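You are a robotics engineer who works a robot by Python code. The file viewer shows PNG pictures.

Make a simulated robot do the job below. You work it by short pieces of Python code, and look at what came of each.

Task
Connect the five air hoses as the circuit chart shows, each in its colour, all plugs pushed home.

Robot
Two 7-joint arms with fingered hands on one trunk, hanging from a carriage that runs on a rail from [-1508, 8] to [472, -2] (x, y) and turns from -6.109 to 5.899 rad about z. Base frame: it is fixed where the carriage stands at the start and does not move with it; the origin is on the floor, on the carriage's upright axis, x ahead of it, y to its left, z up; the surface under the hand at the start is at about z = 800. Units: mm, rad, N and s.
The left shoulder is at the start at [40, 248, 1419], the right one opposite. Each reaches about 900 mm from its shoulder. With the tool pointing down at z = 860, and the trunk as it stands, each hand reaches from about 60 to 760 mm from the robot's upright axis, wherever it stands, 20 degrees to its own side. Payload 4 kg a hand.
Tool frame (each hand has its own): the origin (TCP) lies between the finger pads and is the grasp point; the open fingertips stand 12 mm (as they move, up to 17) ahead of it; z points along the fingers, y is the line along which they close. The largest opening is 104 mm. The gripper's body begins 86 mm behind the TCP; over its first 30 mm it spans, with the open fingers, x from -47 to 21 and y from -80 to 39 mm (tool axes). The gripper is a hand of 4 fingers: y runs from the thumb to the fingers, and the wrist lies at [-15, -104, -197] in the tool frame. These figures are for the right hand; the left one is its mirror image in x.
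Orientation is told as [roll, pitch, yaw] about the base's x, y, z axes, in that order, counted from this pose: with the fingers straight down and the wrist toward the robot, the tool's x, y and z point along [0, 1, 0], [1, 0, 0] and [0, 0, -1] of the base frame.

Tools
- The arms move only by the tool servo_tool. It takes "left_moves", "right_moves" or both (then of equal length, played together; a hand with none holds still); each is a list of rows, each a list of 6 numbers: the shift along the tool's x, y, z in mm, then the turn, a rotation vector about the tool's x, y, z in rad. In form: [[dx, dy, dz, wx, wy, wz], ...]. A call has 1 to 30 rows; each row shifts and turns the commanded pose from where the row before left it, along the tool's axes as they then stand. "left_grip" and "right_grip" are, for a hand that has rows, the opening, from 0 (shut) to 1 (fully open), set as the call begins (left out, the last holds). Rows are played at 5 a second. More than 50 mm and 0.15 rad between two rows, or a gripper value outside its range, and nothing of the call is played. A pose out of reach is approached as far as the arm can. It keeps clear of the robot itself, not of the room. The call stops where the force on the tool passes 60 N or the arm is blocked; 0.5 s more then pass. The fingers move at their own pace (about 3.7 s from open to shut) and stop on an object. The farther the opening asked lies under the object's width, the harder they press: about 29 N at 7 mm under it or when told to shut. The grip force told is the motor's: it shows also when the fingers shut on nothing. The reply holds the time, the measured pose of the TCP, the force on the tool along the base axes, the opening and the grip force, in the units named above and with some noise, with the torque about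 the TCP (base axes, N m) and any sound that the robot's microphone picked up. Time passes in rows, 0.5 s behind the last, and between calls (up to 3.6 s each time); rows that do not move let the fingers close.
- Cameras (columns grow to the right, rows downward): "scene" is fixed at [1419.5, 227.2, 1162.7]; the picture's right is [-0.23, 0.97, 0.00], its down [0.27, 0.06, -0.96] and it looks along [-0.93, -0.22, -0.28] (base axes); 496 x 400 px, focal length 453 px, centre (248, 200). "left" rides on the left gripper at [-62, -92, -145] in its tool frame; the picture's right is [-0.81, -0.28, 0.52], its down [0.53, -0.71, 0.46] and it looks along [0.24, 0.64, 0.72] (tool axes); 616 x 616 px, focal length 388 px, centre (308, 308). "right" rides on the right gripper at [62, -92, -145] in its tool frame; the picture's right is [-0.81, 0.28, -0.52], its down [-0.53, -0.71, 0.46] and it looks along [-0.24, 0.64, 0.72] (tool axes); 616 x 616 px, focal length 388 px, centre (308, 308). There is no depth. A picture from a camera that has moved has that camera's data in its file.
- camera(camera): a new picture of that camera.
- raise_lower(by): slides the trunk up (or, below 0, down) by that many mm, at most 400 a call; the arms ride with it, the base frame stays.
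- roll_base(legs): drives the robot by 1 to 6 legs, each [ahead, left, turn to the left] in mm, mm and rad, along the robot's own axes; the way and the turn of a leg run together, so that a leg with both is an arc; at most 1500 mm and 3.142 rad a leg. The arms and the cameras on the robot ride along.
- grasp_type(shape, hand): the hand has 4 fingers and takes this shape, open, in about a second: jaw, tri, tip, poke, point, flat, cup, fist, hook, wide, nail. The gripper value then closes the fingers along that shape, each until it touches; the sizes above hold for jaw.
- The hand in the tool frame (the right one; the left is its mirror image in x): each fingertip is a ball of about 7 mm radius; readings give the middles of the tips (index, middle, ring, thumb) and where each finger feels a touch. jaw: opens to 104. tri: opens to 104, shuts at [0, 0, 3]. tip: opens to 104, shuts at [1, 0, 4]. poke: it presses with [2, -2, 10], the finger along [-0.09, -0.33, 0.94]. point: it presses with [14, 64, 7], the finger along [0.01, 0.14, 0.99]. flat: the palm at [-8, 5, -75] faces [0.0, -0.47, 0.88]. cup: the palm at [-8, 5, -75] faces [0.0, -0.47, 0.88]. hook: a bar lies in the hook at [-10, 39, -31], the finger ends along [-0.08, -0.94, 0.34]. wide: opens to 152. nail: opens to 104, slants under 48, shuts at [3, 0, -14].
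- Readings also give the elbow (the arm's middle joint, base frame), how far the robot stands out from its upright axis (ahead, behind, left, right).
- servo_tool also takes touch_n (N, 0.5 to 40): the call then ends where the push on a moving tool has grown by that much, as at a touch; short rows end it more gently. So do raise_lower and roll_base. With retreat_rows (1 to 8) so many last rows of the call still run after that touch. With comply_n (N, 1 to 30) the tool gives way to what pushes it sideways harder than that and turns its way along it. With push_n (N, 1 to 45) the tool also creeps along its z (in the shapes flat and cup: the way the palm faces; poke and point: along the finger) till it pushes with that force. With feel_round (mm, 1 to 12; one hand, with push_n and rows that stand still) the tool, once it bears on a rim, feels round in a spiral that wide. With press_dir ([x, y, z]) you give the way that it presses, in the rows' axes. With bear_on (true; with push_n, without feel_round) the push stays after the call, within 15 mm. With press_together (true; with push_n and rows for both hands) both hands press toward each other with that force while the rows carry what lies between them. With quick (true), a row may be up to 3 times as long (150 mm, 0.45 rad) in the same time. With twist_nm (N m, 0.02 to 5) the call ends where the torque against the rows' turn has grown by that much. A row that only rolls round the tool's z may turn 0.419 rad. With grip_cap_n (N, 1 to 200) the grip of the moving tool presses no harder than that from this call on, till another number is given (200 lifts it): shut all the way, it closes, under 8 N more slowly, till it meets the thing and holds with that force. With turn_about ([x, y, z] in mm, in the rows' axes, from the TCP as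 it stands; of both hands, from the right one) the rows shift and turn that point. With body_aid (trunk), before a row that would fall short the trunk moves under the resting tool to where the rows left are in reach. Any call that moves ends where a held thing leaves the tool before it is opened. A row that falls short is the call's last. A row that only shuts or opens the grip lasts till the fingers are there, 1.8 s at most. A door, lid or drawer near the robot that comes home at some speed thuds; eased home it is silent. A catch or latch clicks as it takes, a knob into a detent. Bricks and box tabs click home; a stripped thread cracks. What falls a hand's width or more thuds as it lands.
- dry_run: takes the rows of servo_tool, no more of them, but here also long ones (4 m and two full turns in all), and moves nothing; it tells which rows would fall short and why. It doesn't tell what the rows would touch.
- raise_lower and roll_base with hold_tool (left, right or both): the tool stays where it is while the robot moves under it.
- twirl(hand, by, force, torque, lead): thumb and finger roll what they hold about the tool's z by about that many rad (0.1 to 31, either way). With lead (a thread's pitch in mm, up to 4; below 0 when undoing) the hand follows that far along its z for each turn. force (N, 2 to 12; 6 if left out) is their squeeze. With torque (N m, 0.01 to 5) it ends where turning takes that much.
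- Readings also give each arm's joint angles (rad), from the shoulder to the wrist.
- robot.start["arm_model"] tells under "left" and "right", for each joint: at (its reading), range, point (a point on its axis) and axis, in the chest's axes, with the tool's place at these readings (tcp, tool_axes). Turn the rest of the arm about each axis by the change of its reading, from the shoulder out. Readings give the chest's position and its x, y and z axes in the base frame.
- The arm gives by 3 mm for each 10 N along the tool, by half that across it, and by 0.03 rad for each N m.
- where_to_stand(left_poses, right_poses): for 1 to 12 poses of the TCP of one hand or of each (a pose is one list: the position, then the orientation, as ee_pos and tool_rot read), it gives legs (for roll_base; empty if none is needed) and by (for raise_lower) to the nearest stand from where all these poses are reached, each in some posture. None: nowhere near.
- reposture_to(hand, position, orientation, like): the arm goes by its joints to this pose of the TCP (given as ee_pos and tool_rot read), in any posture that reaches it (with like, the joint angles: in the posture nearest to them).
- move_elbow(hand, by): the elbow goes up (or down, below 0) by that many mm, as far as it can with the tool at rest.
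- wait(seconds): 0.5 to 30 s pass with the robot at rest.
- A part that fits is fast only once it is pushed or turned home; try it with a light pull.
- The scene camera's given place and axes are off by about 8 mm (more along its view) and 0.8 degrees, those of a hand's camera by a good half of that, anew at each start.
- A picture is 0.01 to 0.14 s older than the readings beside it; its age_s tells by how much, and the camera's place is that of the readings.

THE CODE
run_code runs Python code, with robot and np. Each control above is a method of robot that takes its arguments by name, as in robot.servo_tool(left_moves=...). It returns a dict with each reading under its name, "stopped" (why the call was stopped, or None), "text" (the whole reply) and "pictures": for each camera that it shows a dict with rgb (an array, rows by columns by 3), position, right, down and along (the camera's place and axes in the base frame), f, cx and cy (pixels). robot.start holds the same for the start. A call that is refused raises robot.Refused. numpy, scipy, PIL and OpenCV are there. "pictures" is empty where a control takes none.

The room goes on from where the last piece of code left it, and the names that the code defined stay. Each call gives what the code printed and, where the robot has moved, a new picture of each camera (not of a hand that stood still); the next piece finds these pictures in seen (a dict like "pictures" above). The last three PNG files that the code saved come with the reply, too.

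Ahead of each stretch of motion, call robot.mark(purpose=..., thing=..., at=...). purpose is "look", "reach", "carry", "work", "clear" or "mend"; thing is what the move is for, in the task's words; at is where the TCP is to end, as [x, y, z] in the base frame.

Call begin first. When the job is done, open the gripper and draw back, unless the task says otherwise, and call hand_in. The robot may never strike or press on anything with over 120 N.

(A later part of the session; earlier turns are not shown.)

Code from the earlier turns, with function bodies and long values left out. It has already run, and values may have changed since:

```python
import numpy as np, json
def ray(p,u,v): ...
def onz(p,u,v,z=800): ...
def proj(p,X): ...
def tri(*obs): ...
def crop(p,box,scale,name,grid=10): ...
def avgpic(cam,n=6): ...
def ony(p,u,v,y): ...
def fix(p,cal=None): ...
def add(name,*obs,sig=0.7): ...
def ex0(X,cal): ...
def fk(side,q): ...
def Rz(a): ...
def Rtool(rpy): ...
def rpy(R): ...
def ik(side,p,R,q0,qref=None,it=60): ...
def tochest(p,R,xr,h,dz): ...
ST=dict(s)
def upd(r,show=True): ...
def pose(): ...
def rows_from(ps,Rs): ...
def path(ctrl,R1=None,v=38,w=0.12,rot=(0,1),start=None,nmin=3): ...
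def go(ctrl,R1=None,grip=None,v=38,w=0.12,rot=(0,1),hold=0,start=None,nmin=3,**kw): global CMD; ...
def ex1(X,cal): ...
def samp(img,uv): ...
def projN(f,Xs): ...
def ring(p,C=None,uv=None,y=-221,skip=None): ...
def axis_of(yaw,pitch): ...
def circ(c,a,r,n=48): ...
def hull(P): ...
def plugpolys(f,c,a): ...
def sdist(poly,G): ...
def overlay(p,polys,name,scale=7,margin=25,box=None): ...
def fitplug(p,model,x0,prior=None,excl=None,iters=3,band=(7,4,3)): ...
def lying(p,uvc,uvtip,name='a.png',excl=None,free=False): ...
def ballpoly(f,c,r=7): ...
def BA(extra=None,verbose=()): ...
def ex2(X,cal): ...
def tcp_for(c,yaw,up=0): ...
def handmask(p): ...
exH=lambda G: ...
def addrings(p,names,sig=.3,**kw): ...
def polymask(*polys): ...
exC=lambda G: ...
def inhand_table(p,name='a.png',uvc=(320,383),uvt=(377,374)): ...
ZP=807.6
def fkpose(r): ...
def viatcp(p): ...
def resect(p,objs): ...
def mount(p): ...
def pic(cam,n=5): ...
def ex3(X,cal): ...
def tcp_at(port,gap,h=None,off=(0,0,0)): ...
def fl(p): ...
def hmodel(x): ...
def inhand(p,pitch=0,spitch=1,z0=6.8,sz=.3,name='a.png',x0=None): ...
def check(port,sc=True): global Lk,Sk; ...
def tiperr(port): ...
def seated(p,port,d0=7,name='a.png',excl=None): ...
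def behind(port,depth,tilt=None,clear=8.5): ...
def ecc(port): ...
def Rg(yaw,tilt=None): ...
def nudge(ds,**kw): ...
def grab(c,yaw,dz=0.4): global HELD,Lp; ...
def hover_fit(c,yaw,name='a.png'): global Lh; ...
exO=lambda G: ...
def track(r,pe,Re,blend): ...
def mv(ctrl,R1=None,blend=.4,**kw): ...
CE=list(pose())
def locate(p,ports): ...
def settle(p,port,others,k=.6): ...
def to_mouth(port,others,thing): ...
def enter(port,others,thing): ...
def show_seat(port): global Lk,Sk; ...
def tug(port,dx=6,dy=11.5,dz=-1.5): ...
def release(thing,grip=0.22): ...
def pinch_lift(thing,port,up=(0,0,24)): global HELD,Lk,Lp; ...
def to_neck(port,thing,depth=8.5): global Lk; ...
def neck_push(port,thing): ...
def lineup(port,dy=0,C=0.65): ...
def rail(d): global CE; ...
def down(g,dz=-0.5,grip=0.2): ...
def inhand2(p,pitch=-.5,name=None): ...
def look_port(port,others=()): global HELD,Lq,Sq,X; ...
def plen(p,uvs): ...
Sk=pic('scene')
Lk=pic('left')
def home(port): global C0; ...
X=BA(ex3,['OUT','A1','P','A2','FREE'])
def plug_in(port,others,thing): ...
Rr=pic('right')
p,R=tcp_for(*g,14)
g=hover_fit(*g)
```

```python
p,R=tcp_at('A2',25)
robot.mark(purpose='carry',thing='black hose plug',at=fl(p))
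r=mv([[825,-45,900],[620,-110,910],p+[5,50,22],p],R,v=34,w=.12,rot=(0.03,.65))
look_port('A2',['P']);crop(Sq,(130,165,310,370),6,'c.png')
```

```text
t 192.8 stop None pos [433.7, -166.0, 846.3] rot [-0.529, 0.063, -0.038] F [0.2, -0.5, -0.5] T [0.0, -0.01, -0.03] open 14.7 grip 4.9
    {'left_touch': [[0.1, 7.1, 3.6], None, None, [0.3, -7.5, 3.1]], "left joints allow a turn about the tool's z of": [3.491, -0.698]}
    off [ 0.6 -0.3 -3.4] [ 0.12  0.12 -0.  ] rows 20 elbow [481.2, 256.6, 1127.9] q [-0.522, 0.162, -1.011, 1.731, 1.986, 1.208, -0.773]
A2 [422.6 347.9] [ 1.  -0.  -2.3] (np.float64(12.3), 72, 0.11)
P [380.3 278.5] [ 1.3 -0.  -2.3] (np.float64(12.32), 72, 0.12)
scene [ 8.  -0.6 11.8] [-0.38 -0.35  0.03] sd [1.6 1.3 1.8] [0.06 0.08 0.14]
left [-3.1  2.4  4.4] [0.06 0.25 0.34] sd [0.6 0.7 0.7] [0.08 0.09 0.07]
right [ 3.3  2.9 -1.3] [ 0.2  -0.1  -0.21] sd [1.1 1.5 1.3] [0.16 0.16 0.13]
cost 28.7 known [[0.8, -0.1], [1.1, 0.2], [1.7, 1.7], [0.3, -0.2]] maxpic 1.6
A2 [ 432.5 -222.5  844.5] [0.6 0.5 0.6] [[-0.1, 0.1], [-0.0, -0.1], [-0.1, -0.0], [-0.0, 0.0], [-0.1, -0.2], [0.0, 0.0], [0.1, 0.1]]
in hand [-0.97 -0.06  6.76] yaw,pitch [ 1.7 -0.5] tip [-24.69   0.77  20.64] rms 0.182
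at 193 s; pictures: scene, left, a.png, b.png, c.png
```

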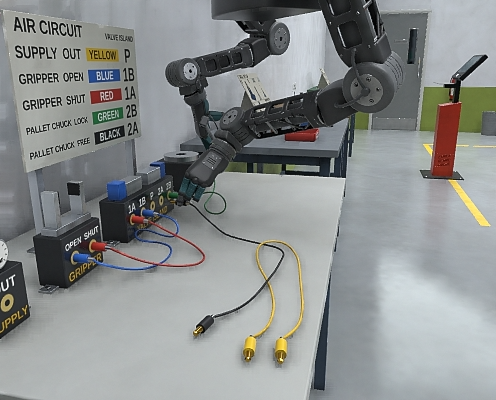

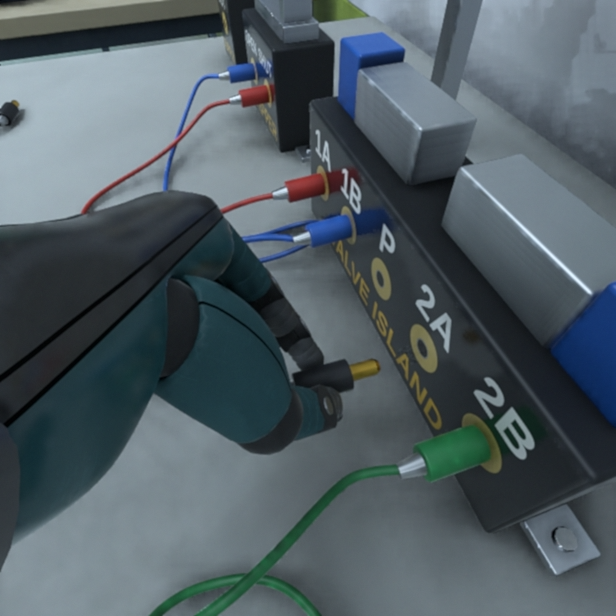

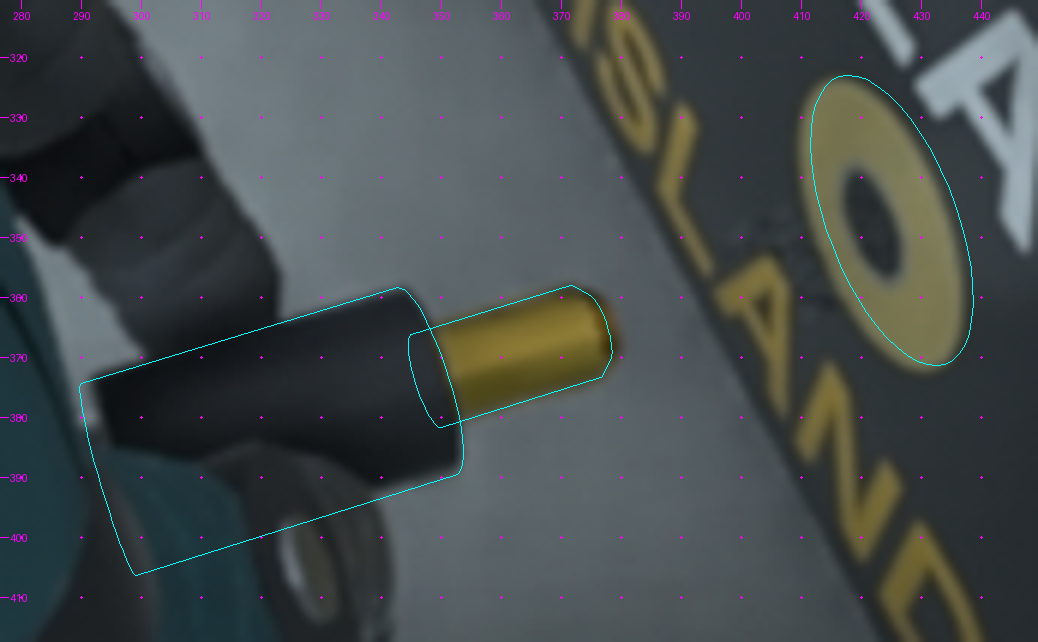

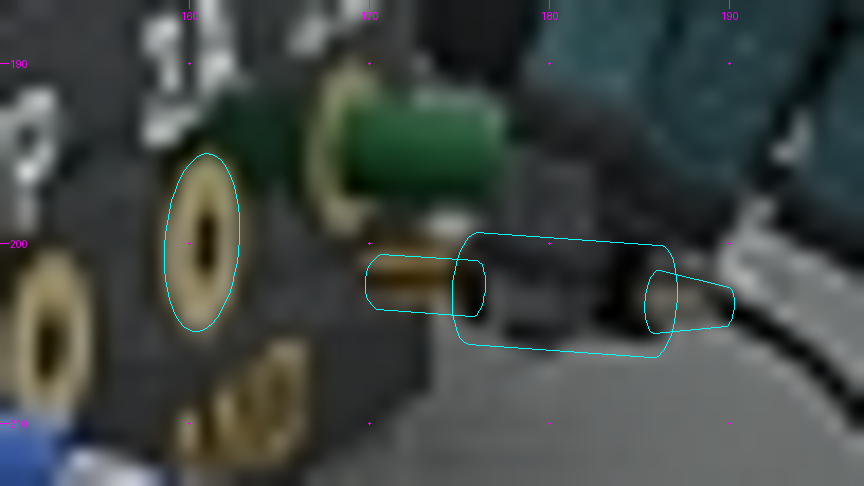

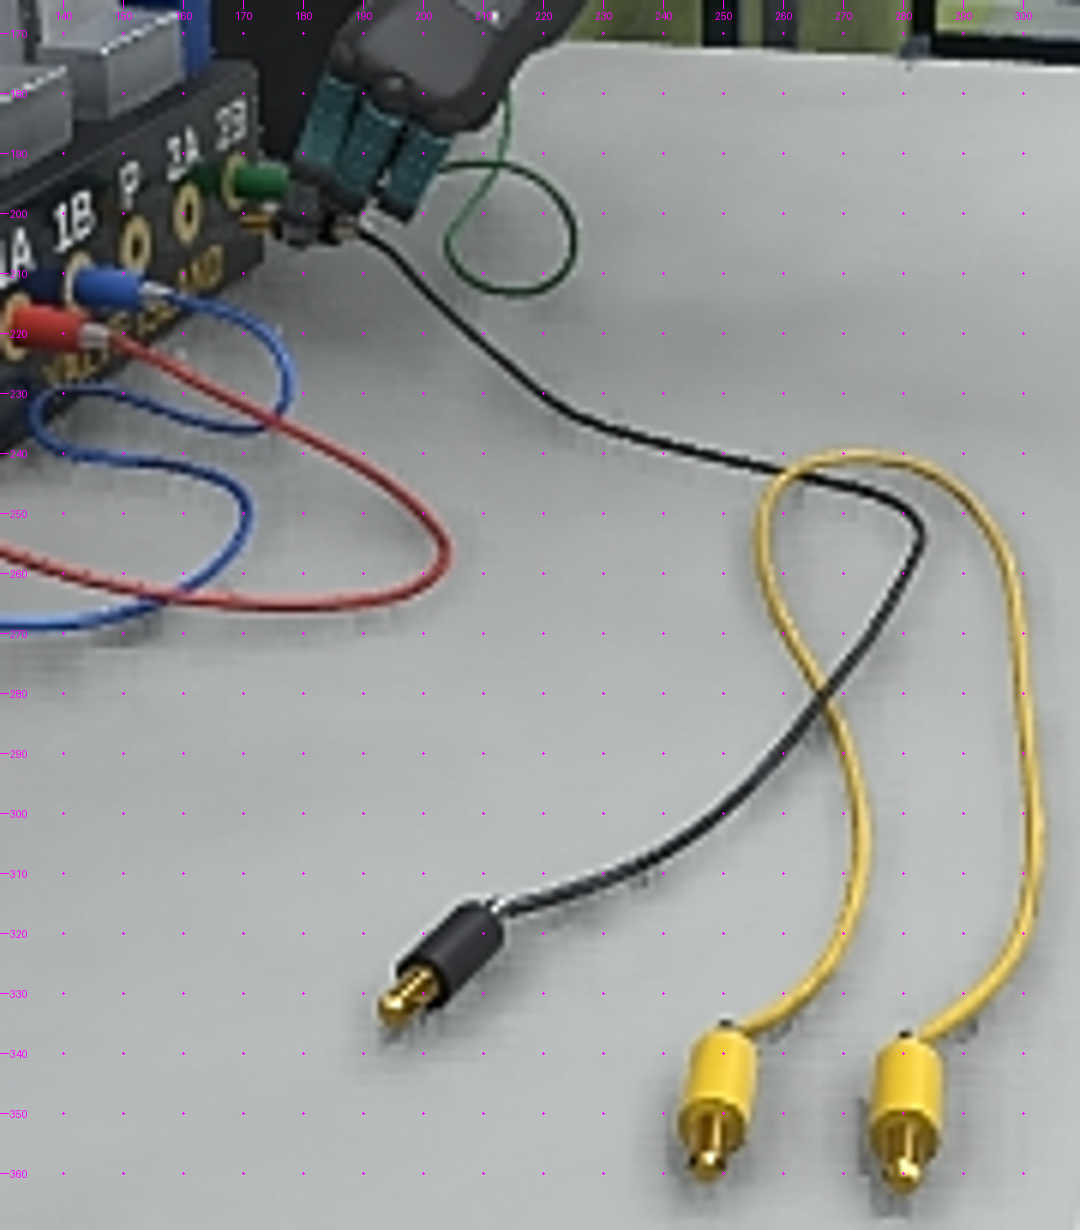

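```python
to_mouth('A2',['P'],'black hose plug')
```

```text
reading corr [-0.2 -0.6  0.8] true tip-port [ 0.2 24.1 -2.8]
t 194.3 stop None pos [432.4, -186.8, 850.9] rot [-0.528, 0.063, -0.038] F [0.1, -0.2, -0.2] T [0.0, 0.01, -0.01] open 14.7 grip 5.0
    {'left_touch': [[-0.2, 6.7, 4.0], None, None, [0.4, -7.4, 2.8]], "left joints allow a turn about the tool's z of": [3.491, -0.698]}
    off [-0.8 -0.1  1.1] [ 0.21  0.12 -0.18] rows 5 elbow [473.8, 240.2, 1125.3] q [-0.494, 0.117, -1.004, 1.707, 2.002, 1.21, -0.806]
tip-port [-0.85  3.97  0.98] tips [-0.9, 11.6, 3.1] [-0.1, -12.7, 1.5]
reading corr [-0.1 -0.2 -0.3] true tip-port [-1.   3.8  0.6]
at 194 s; pictures: scene, left, a.png, b.png
```

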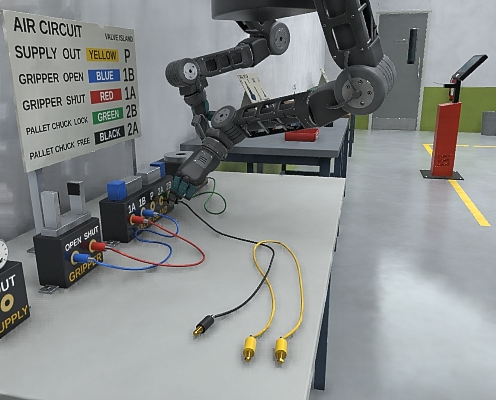

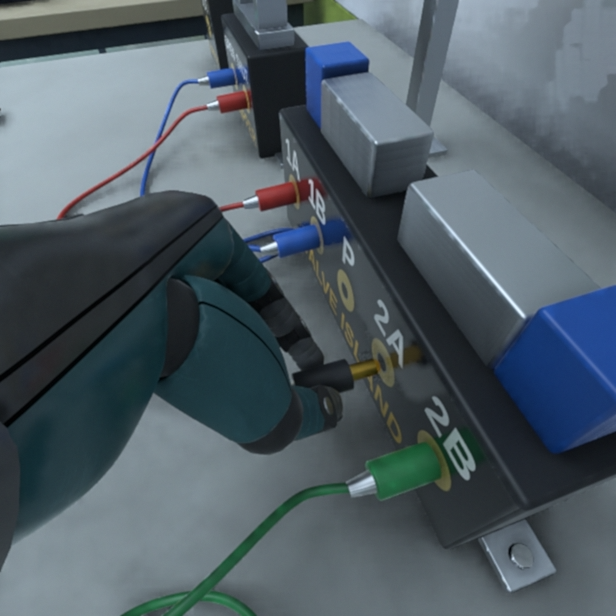

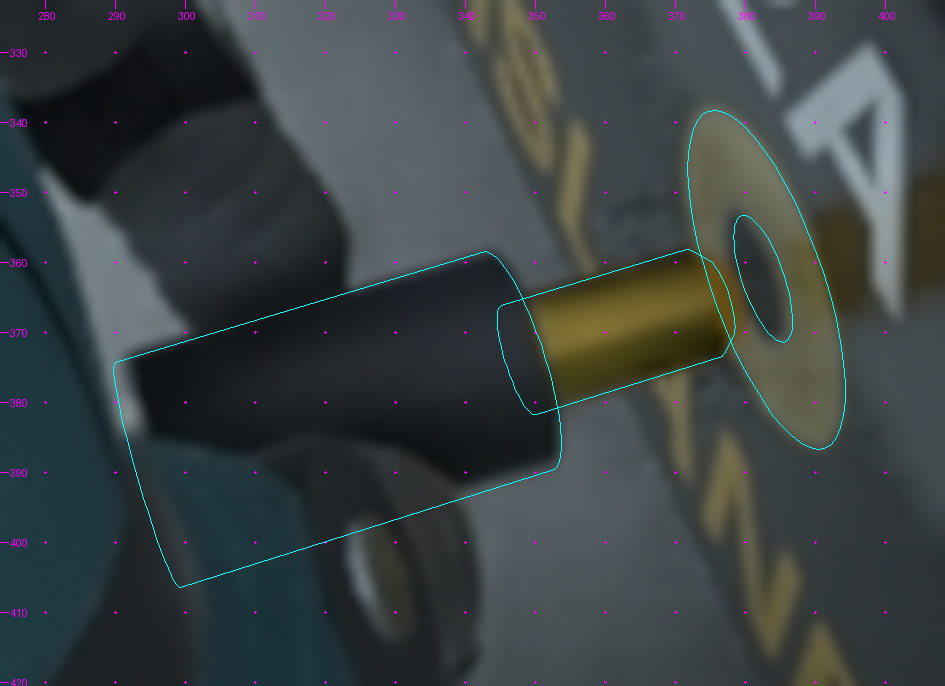

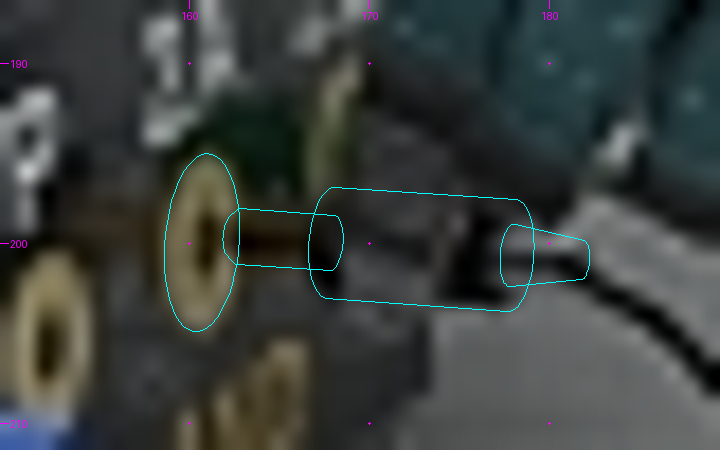

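```python
def plug_in(port,others,thing,pull=12.5):
    r=enter(port,others,thing)
    if r['stopped'] or tiperr(port)[1]>-1.6: return r
    r=home(port)
    if 'snap' in str(r.get('heard')) and not r['stopped']: r=tug(port,7,pull,-2)
    return r
r=plug_in('A2',['P'],'black hose plug')
```

```text
t 195.6 stop None pos [435.0, -195.3, 849.8] rot [-0.53, 0.063, -0.038] F [0.4, 2.3, -0.3] T [0.05, 0.01, 0.0] open 10.8 grip 7.8
    {'left_touch': [[0.0, 7.5, 4.2], None, None, [1.3, -6.6, 4.9]], "left joints allow a turn about the tool's z of": [3.491, -0.524]}
tip-port [ 1.75 -4.54 -0.06] tips [-1.6, 12.9, 4.3] [1.7, -12.1, 2.6]
true [ 1.6 -3.8 -0.4]
t 198.1 stop None pos [430.2, -207.1, 850.0] rot [-0.518, 0.053, -0.028] F [6.9, 15.5, -0.8] T [0.05, -0.02, 0.14] open 11.7 grip 15.7
    {'left_mean force': [6.09, 15.24, -0.36], 'left_touch': [[-1.9, 8.8, 3.4], None, None, [0.9, -4.3, 3.2]], 'right_mean force': [-0.44, 0.07, -0.33], "left joints allow a turn about the tool's z of": [3.491, -0.349], 'heard': 'snap'}
moment at pin [-41.  13. -12.] force line offset x,z [-0.8  2.7]
tip-port [ -2.7 -16.3  -0.2] [-2.8, 13.5, 4.0] [-0.1, -9.9, 2.8]
t 199.4 stop None pos [433.2, -204.1, 852.0] rot [-0.53, 0.06, -0.035] F [-1.0, -1.1, -2.5] T [0.02, -0.03, 0.01] open 11.2 grip 16.2
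    {'left_mean force': [-1.3, 0.51, -2.22], 'left_touch': [[-2.0, 7.0, 5.2], None, None, [0.0, -7.2, 4.3]], 'right_mean force': [-0.17, 0.06, 0.05], "left joints allow a turn about the tool's z of": [3.491, -0.524]}
tip-port [  0.1 -13.3   2.1] [-3.4, 11.4, 4.1] [-0.7, -11.5, 3.2]
at 199 s; pictures: scene, left, a.png, b.png
```

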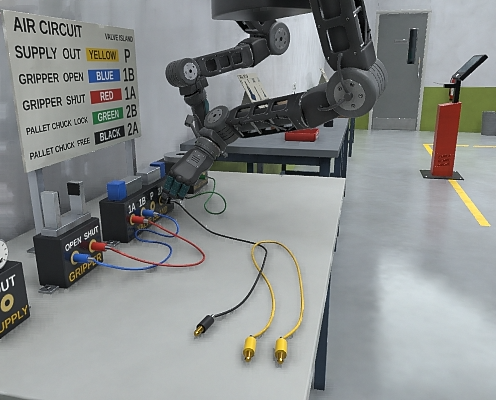

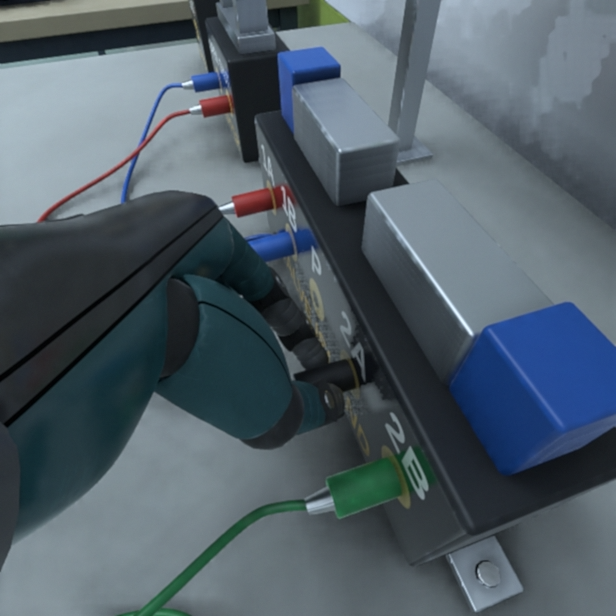

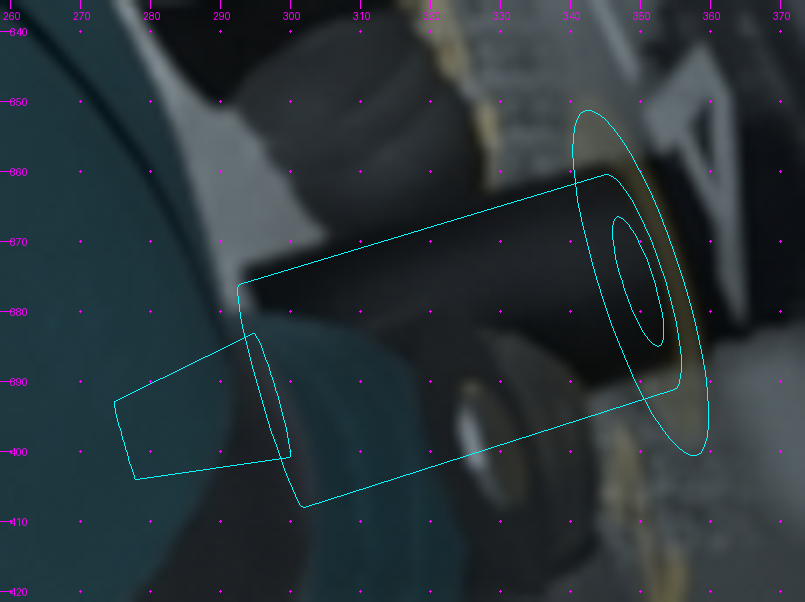

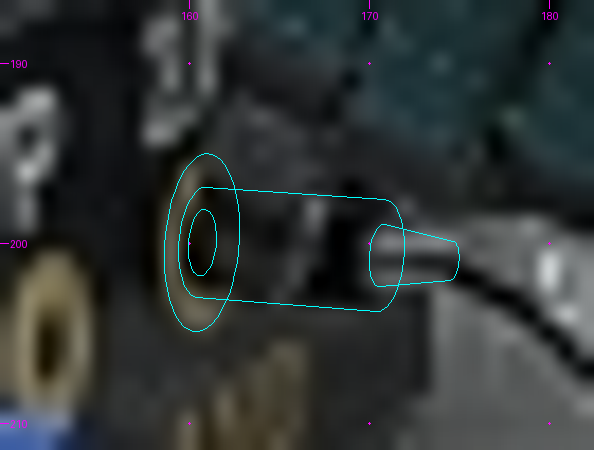

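```python
r=nudge([[0,3.2,-.5]]+[[0,0,0]]*3);Lk=pic('left');seated(Lk,'A2',14.5,'c.png')
assert r['left_mean force'][1]<-1.8
r=release('black hose plug',0.23)
g=(np.r_[X['Y1c'][:2],ZP],np.radians(98));print(g)
p,R=tcp_for(*g,14)
robot.mark(purpose='reach',thing='yellow hose plug',at=fl(p-[0,0,13]))
r=mv([CE[0]+[0,22,68],p+[-40,-25,90],p],R,v=42,w=.13,rot=(.12,.9))
g=hover_fit(*g)
```

```text
t 200.3 stop None pos [432.5, -202.4, 850.4] rot [-0.532, 0.06, -0.036] F [-1.5, -3.1, -3.0] T [0.01, -0.03, 0.01] open 11.2 grip 16.2
    {'left_mean force': [-1.82, -3.51, -2.66], 'left_touch': [[-3.4, 6.9, 5.4], None, None, [-2.4, -7.4, 3.3]], 'right_mean force': [0.18, 0.09, 0.04], "left joints allow a turn about the tool's z of": [3.491, -0.524]}
t 202.4 stop None pos [432.3, -202.6, 850.1] rot [-0.529, 0.06, -0.035] F [0.2, 0.0, -0.9] T [-0.02, -0.03, -0.01] open 24.9 grip 0.0
    {'left_mean force': [-0.35, -0.01, 0.09], 'right_mean force': [0.05, -0.02, -0.07], "left joints allow a turn about the tool's z of": [3.491, -0.524]}
(array([905.657, 153.492, 807.6  ]), np.float64(1.710422666954443))
t 206.8 stop None pos [899.2, 155.5, 825.2] rot [-0.526, 0.058, 1.707] F [-1.5, 0.2, -0.3] T [-0.01, -0.01, -0.01] open 24.9 grip 0.2
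    {"left joints allow a turn about the tool's z of": [3.84, -2.967]}
    off [-1.2  2.1  0.7] [ 0.19 -0.11 -0.19] rows 19 elbow [544.9, 252.1, 1120.1] q [-0.44, 0.22, 0.206, 1.677, 2.7, 1.517, -0.4]
plug [903.6 153.3 807.6] yaw 97.5 rms 0.094
at 207 s; pictures: scene, left, c.png, a.png
```

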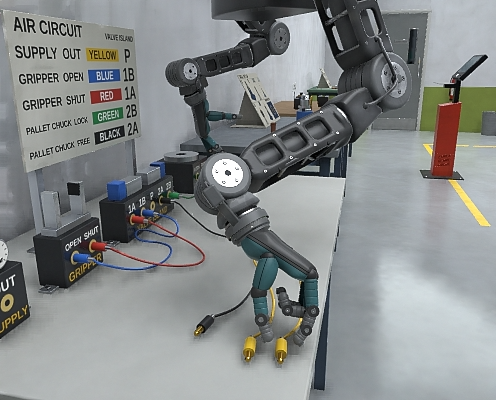

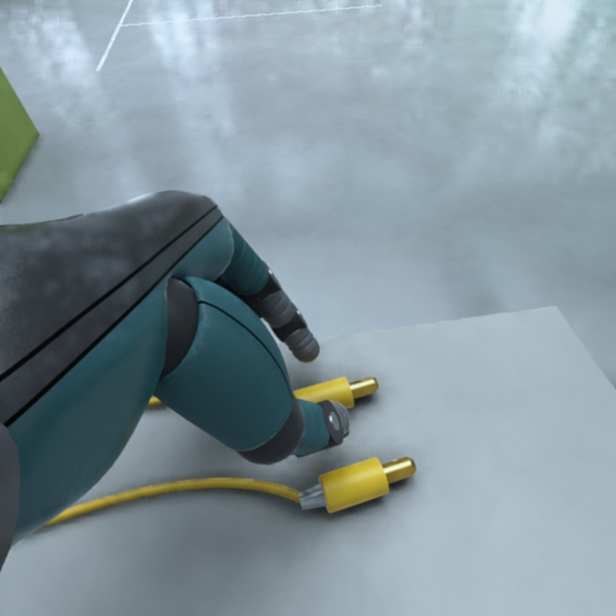

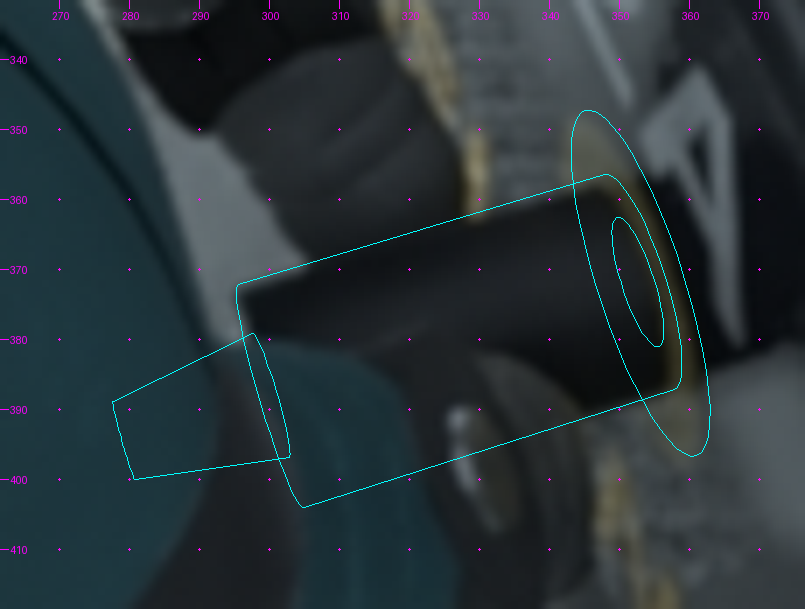

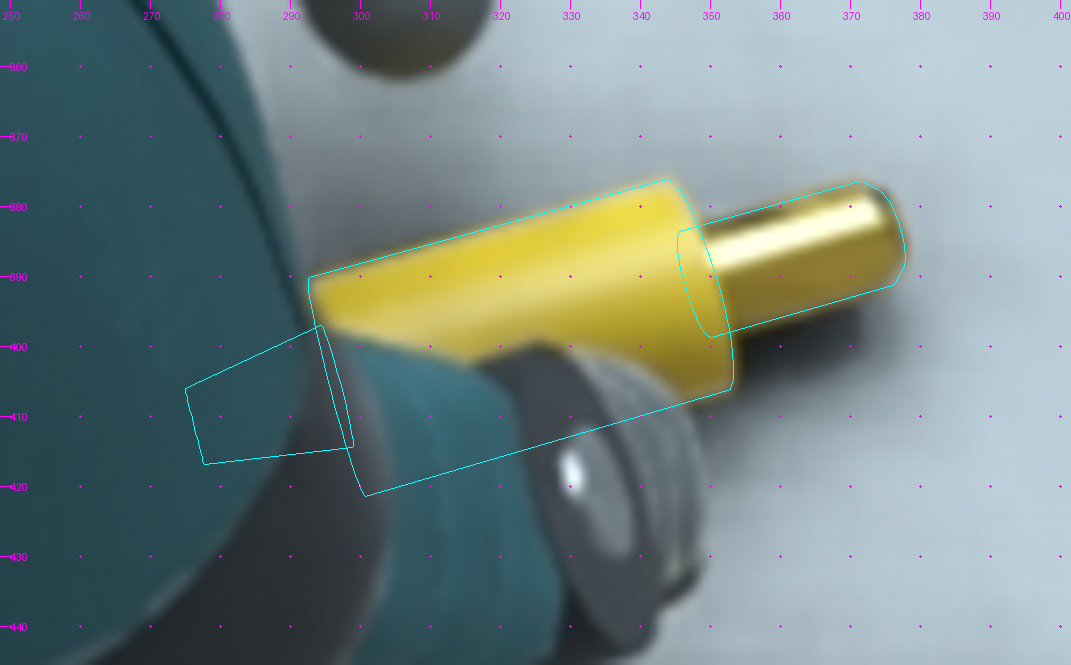

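```python
down(g);pinch_lift('yellow hose plug','P',up=(-3,-2,24));HELD=inhand2(Lk)
p,R=tcp_at('P',25)
r=mv([[860,120,930],[620,50,975],p+[5,75,40],p],R,v=36,w=.12,rot=(0.05,.7))
look_port('P',[]);crop(Sq,(130,165,320,370),6,'c.png')
```

```text
t 208.1 stop None pos [899.6, 155.4, 813.3] rot [-0.528, 0.057, 1.707] F [-1.7, -0.8, 4.9] T [0.12, 0.0, 0.04] open 20.9 grip 0.1
    {'left_touch': [[5.0, 18.0, 11.0], None, None, None], "left joints allow a turn about the tool's z of": [3.84, -2.967]}
    off [1.2 2.1 3.3] [ 0.27 -0.22  0.29] rows 5 elbow [552.6, 253.4, 1117.0] q [-0.426, 0.227, 0.187, 1.632, 2.698, 1.497, -0.372]
t 209.4 stop None pos [899.3, 154.3, 812.7] rot [-0.526, 0.058, 1.707] F [0.1, -0.2, 2.1] T [0.03, 0.02, 0.01] open 12.6 grip 11.1
    {'left_mean force': [-0.6, 0.87, 3.83], 'left_touch': [[0.4, 5.1, 4.1], None, None, [0.1, -8.8, 2.7]], 'right_mean force': [-0.01, 0.13, 0.22], "left joints allow a turn about the tool's z of": [3.84, -2.967]}
    [[-1.0, 10.1, 3.2], [9.1, -4.0, -51.5], [24.9, -7.2, -60.6], [-0.5, -14.2, 2.2]]
plug [903.8 153.7 807.6] yaw 96.3 rms 0.115
in hand [-1.24 -0.89  6.69] [-0.864 -0.025  0.503]
t 211.1 stop None pos [896.3, 149.3, 834.7] rot [-0.525, 0.058, 1.706] F [0.0, -0.3, 0.1] T [0.02, 0.01, 0.02] open 10.0 grip 5.1
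    {'left_touch': [[-0.4, 6.0, 4.9], None, None, [-0.3, -8.1, 3.2]], "left joints allow a turn about the tool's z of": [3.84, -1.222]}
    off [ 0.8 -2.2  0.4] [ 0.16 -0.03  0.19] rows 6 elbow [545.8, 257.1, 1119.0] q [-0.45, 0.22, 0.199, 1.719, 2.702, 1.55, -0.407]
[[-0.8, 10.6, 3.4], [9.9, -4.2, -57.0], [24.8, -5.0, -63.5], [0.7, -14.7, 3.4]]
in hand [-1.21 -0.92  6.71] yaw,pitch [-3.  0.] tip [-24.96  -2.36  20.5 ] rms 0.109
in hand [-1.25 -1.27  6.63] yaw,pitch [-1.9 -0.5] tip [-24.91  -2.18  20.61] rms 0.133
t 216.2 stop None pos [480.8, -165.5, 849.9] rot [-0.538, 0.061, 0.03] F [-0.1, 0.0, -0.5] T [-0.01, -0.03, 0.0] open 11.2 grip 5.0
    {'left_touch': [[-0.7, 7.1, 5.4], None, None, [-0.4, -8.4, 3.4]], "left joints allow a turn about the tool's z of": [3.491, -0.873]}
    off [-1.3  0.3  0.4] [-0.36 -0.03  0.13] rows 23 elbow [501.6, 257.6, 1126.4] q [-0.496, 0.213, -0.955, 1.789, 2.059, 1.22, -0.768]
P [423.5 356.2] [ 2.1 -0.  -3.1] (np.float64(12.48), 72, 0.07)
scene [ 8.1 -0.7 11.8] [-0.38 -0.35  0.02] sd [1.6 1.3 1.8] [0.06 0.08 0.14]
left [-3.   2.4  4.3] [0.06 0.24 0.33] sd [0.6 0.7 0.7] [0.08 0.09 0.07]
right [ 3.3  2.9 -1.3] [ 0.2  -0.11 -0.22] sd [1.1 1.5 1.3] [0.16 0.16 0.13]
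cost 30.0 known [[0.8, -0.1], [1.1, 0.2], [1.7, 1.7], [0.3, -0.2]] maxpic 1.8
P [ 480.5 -222.7  844.5] [0.6 0.6 0.6] [[-0.2, -0.0], [-0.1, 0.0], [0.0, -0.1], [0.0, -0.0], [0.2, 0.1], [0.1, 0.1], [0.0, -0.0], [-0.1, -0.2], [0.1, 0.0]]
in hand [-1.18 -1.51  6.82] yaw,pitch [ 0.2 -0.5] tip [-24.88  -1.42  20.76] rms 0.118
at 216 s; pictures: scene, left, a.png, b.png, c.png
```

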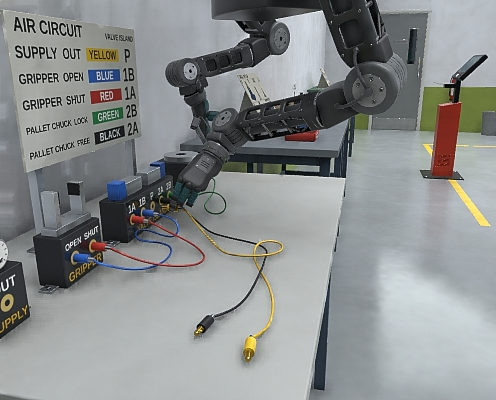

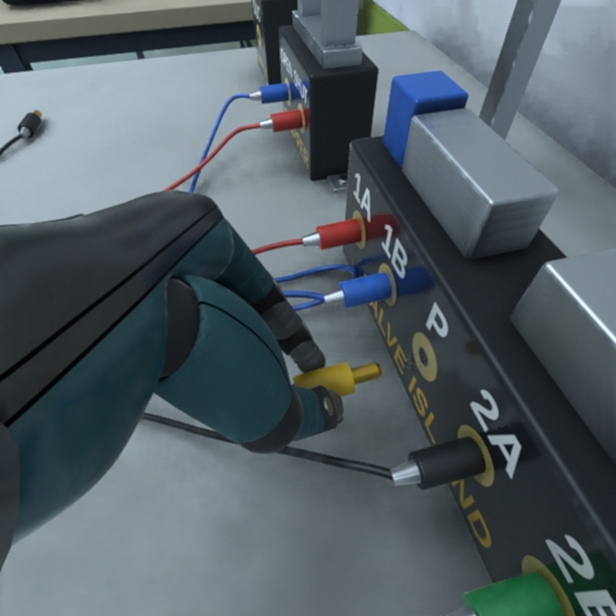

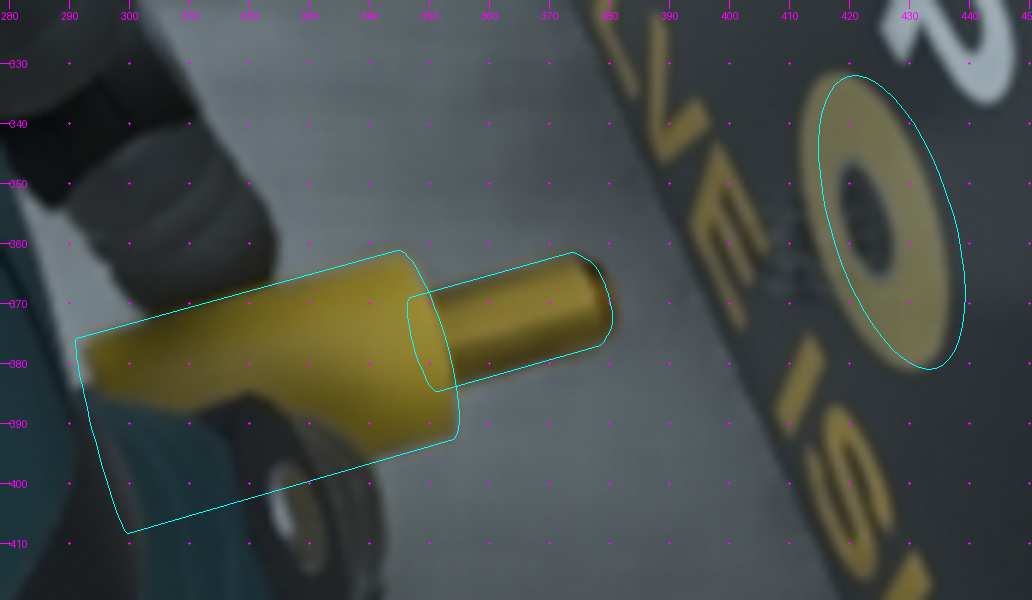

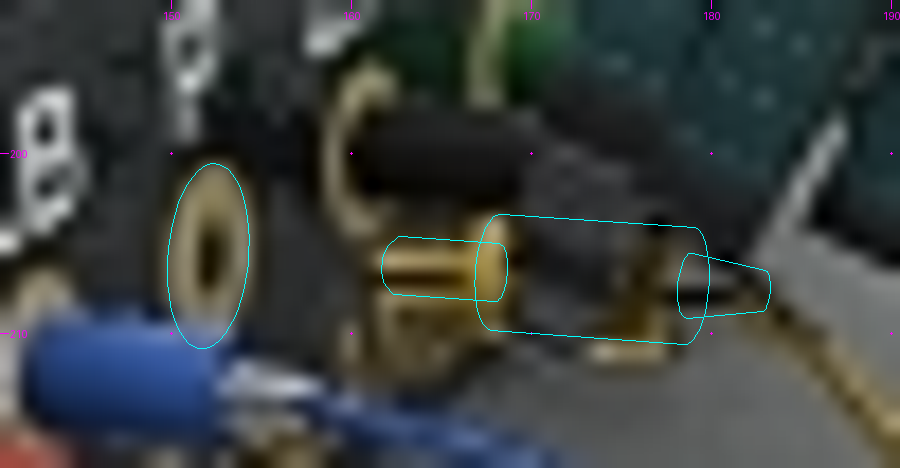

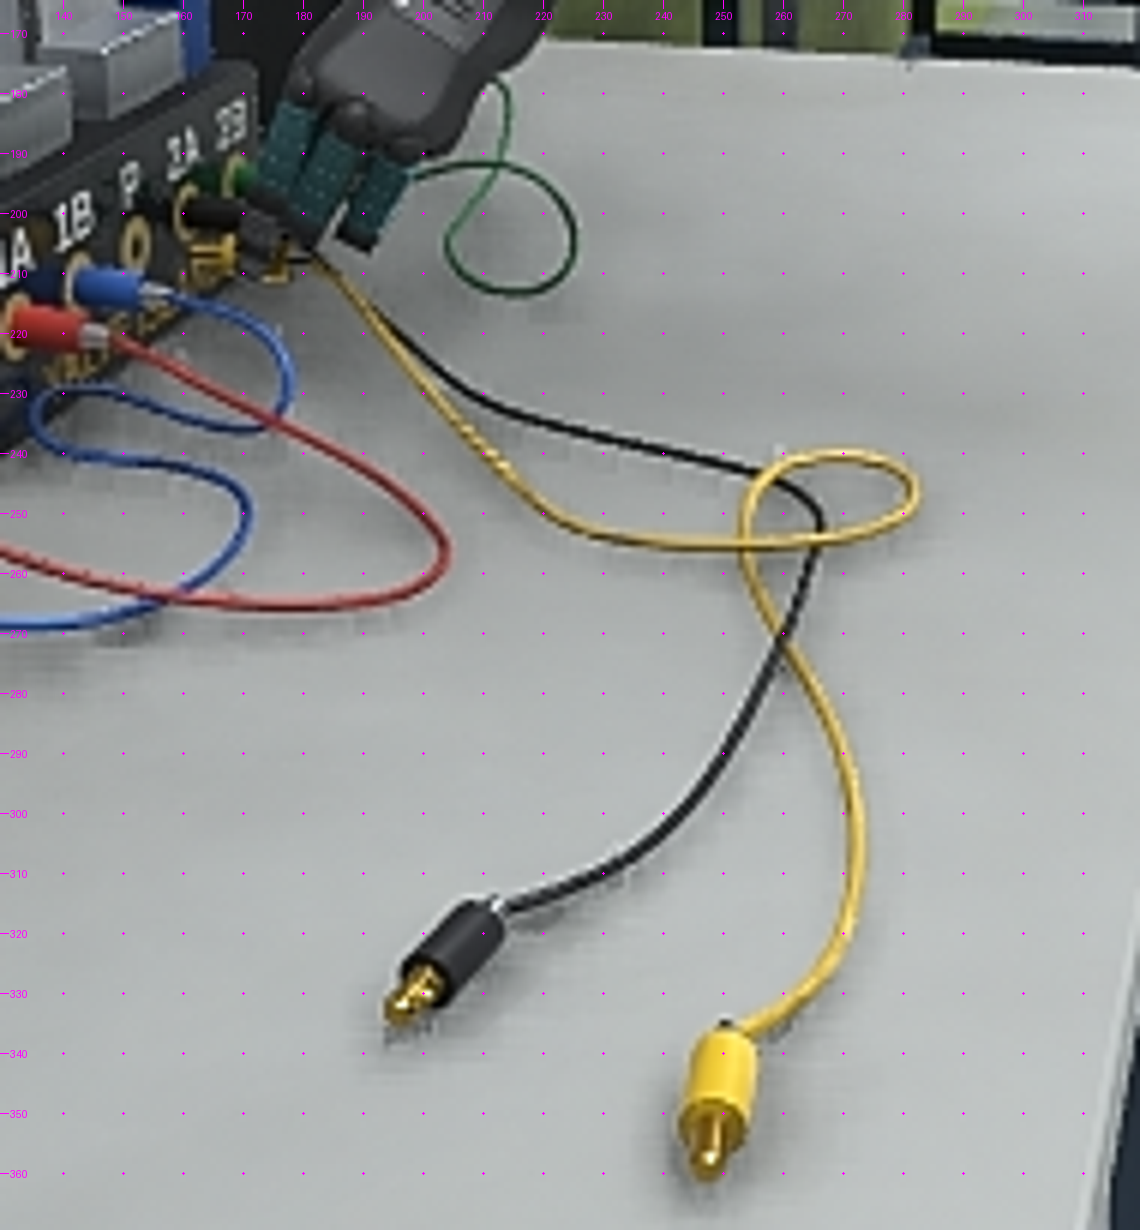

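```python
to_mouth('P',[],'yellow hose plug')
```

```text
reading corr [-0.6 -1.2  0.3] true tip-port [-1.  24.   0.7]
t 217.6 stop None pos [483.9, -185.7, 851.2] rot [-0.536, 0.062, -0.006] F [0.6, 0.1, 0.1] T [0.05, 0.02, 0.01] open 11.6 grip 4.7
    {'left_touch': [[0.2, 6.7, 4.8], None, None, [-0.5, -8.2, 4.1]], "left joints allow a turn about the tool's z of": [3.491, -0.873]}
    off [1.4 1.  1.6] [-0.23  0.06  0.14] rows 5 elbow [507.1, 247.9, 1120.4] q [-0.447, 0.204, -0.965, 1.778, 2.101, 1.211, -0.815]
tip-port [1.48 4.99 1.69] tips [-0.8, 10.6, 3.4] [0.7, -14.7, 3.4]
reading corr [-0.9 -0.2 -0.4] true tip-port [0.6 4.8 1.3]
at 218 s; pictures: scene, left, a.png, b.png
```

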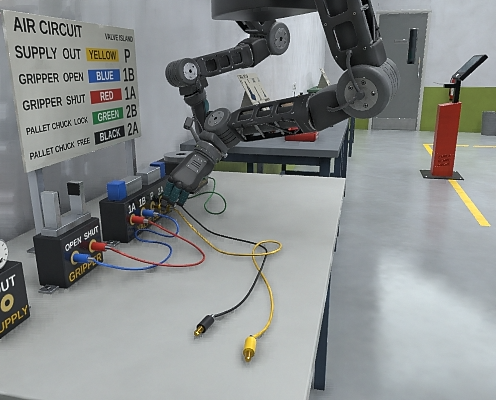

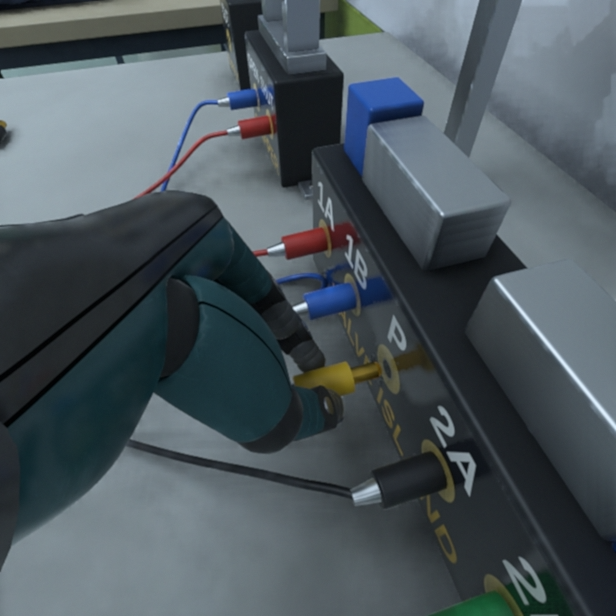

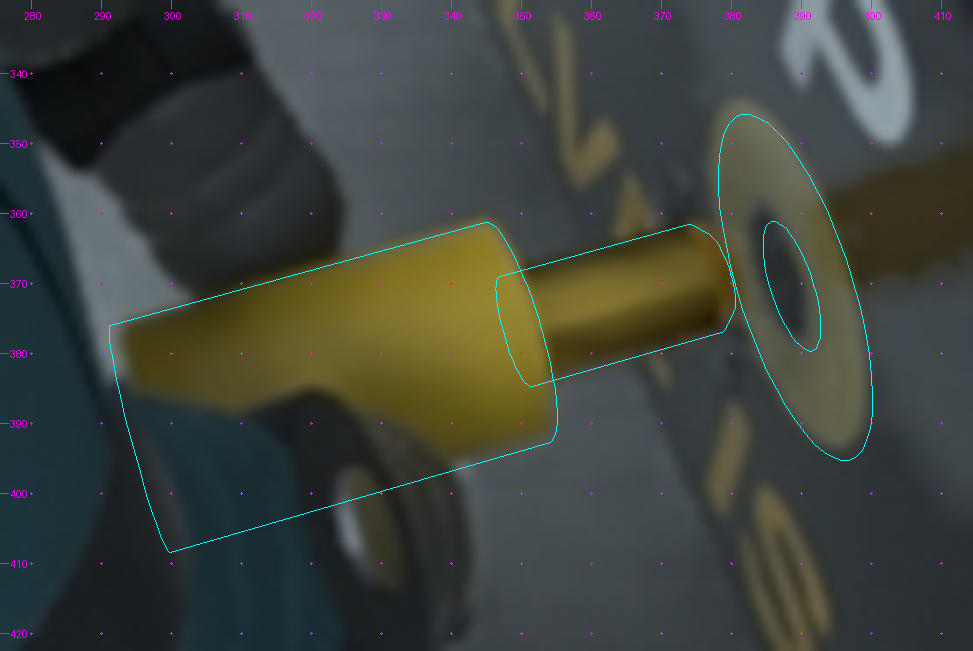

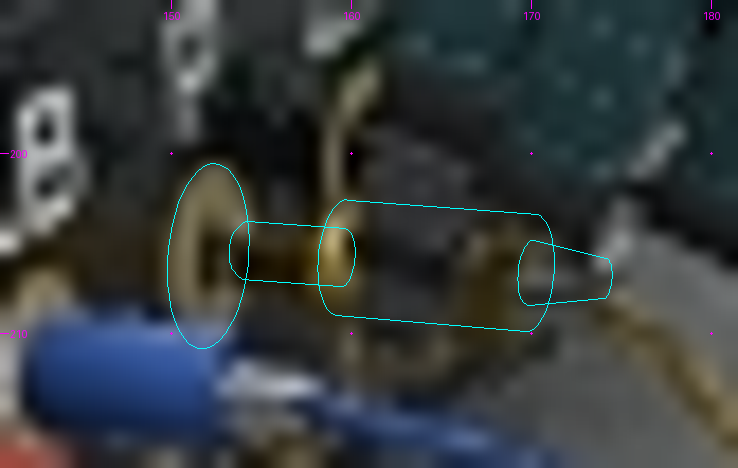

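```python
r=plug_in('P',[],'yellow hose plug',14.5)
```

```text
t 218.9 stop None pos [483.2, -193.7, 848.4] rot [-0.534, 0.062, -0.006] F [-1.1, 2.0, 0.0] T [0.0, -0.01, 0.01] open 11.6 grip 7.6
    {'left_touch': [[0.0, 7.3, 5.1], None, None, [0.2, -7.9, 4.4]], "left joints allow a turn about the tool's z of": [3.491, -0.873]}
tip-port [ 0.77 -2.99 -1.18] tips [-0.8, 10.6, 3.4] [1.1, -14.1, 2.8]
true [ 0.9 -4.  -0.8]
t 221.4 stop None pos [480.1, -209.6, 852.6] rot [-0.524, 0.056, -0.001] F [4.9, 13.3, 3.2] T [0.08, 0.0, 0.13] open 9.8 grip 15.7
    {'left_mean force': [5.08, 12.53, 2.57], 'left_touch': [[-0.7, 7.9, 5.0], None, None, [4.3, -5.5, 3.2]], 'right_mean force': [-0.15, -0.17, -0.34], "left joints allow a turn about the tool's z of": [3.491, -0.698], 'heard': 'snap'}
moment at pin [22. 42. 38.] force line offset x,z [ 3.1 -1.8]
tip-port [ -2.2 -18.9   2.7] [-1.1, 12.8, 3.3] [2.8, -10.1, 1.1]
t 222.9 stop None pos [481.5, -205.7, 851.7] rot [-0.541, 0.063, -0.008] F [-0.2, -4.9, 1.8] T [0.01, -0.01, 0.02] open 8.6 grip 16.0
    {'left_mean force': [-0.81, -4.6, 0.75], 'left_touch': [[0.5, 6.4, 4.5], None, None, [1.5, -6.6, 4.8]], 'right_mean force': [0.25, -0.2, 0.26], "left joints allow a turn about the tool's z of": [3.491, -0.698]}
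tip-port [ -1.  -15.    2.3] [-1.1, 9.8, 3.6] [1.7, -12.7, 1.2]
at 223 s; pictures: scene, left, a.png, b.png
```

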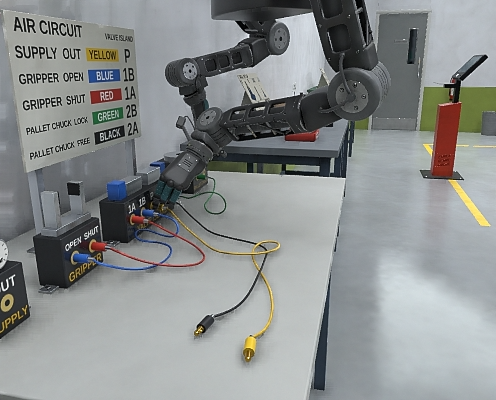

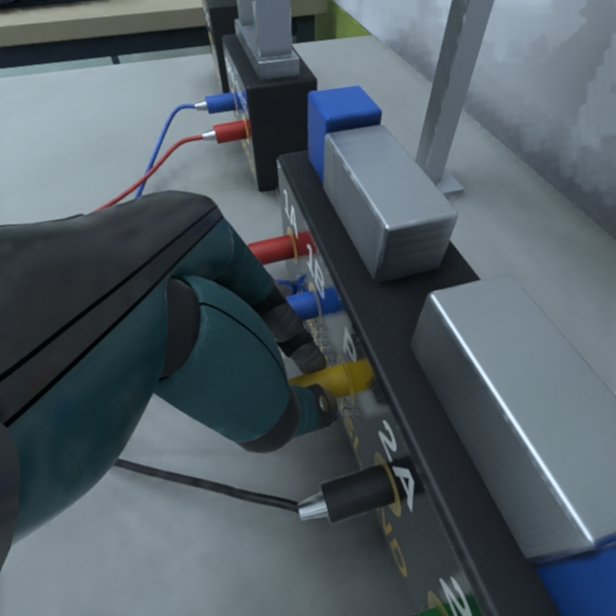

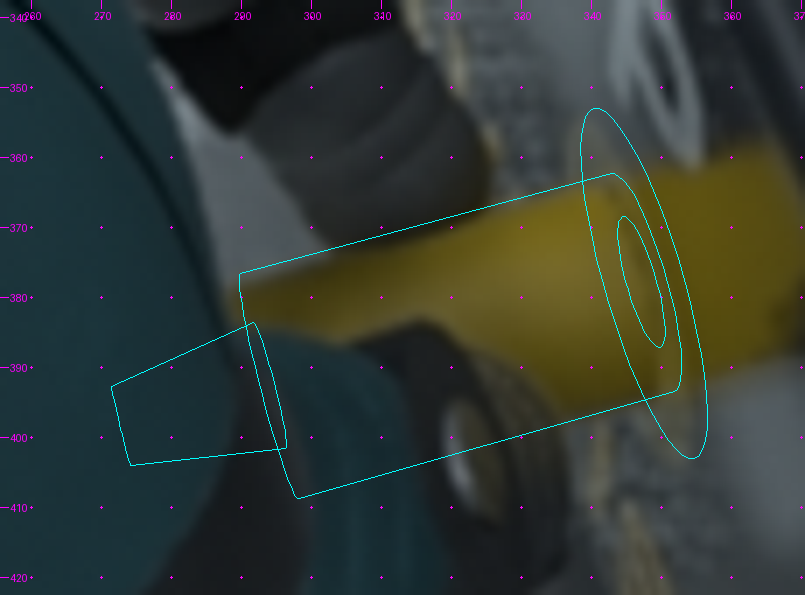

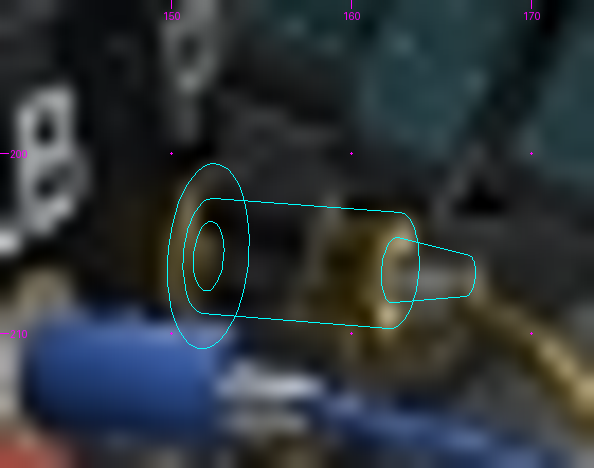

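```python
f=fix(Sk);t_=onz(f,196,332.5,ZP);b_=onz(f,213,315.6,ZP);d=t_-b_;g=(onz(f,205,323.5,ZP),np.arctan2(d[0],-d[1]));print(g,np.degrees(g[1]),X['K1c'])
r=release('yellow hose plug',0.21)
p,R=tcp_for(*g,14)
robot.mark(purpose='reach',thing='black hose plug',at=fl(p-[0,0,13]))
r=mv([CE[0]+[0,22,75],p+[-35,-20,90],p],R,v=42,w=.13,rot=(.14,.9))
g=hover_fit(*g)
```

```text
(array([871.264,  39.191, 807.6  ]), np.float64(1.3765270083378414)) 78.86918796352779 [871.872  38.559 807.787]
t 224.6 stop None pos [481.8, -206.4, 851.9] rot [-0.541, 0.064, -0.009] F [0.5, -0.3, -0.6] T [-0.03, 0.02, 0.01] open 24.8 grip 0.0
    {'left_mean force': [-0.16, -0.95, 0.04], 'right_mean force': [0.17, -0.02, 0.4], "left joints allow a turn about the tool's z of": [3.491, -0.698]}
t 228.2 stop None pos [868.2, 39.4, 827.5] rot [-0.523, 0.065, 1.375] F [-0.3, 0.1, -0.3] T [0.01, -0.02, 0.0] open 24.6 grip 0.0
    {"left joints allow a turn about the tool's z of": [3.665, -1.047]}
    off [ 1.9 -1.5  3. ] [-0.21  0.08 -0.09] rows 16 elbow [543.8, 237.4, 1114.3] q [-0.398, 0.204, -0.03, 1.723, 2.574, 1.478, -0.482]
plug [871.4  39.4 807.6] yaw 80.2 rms 0.232
at 228 s; pictures: scene, left, a.png
```

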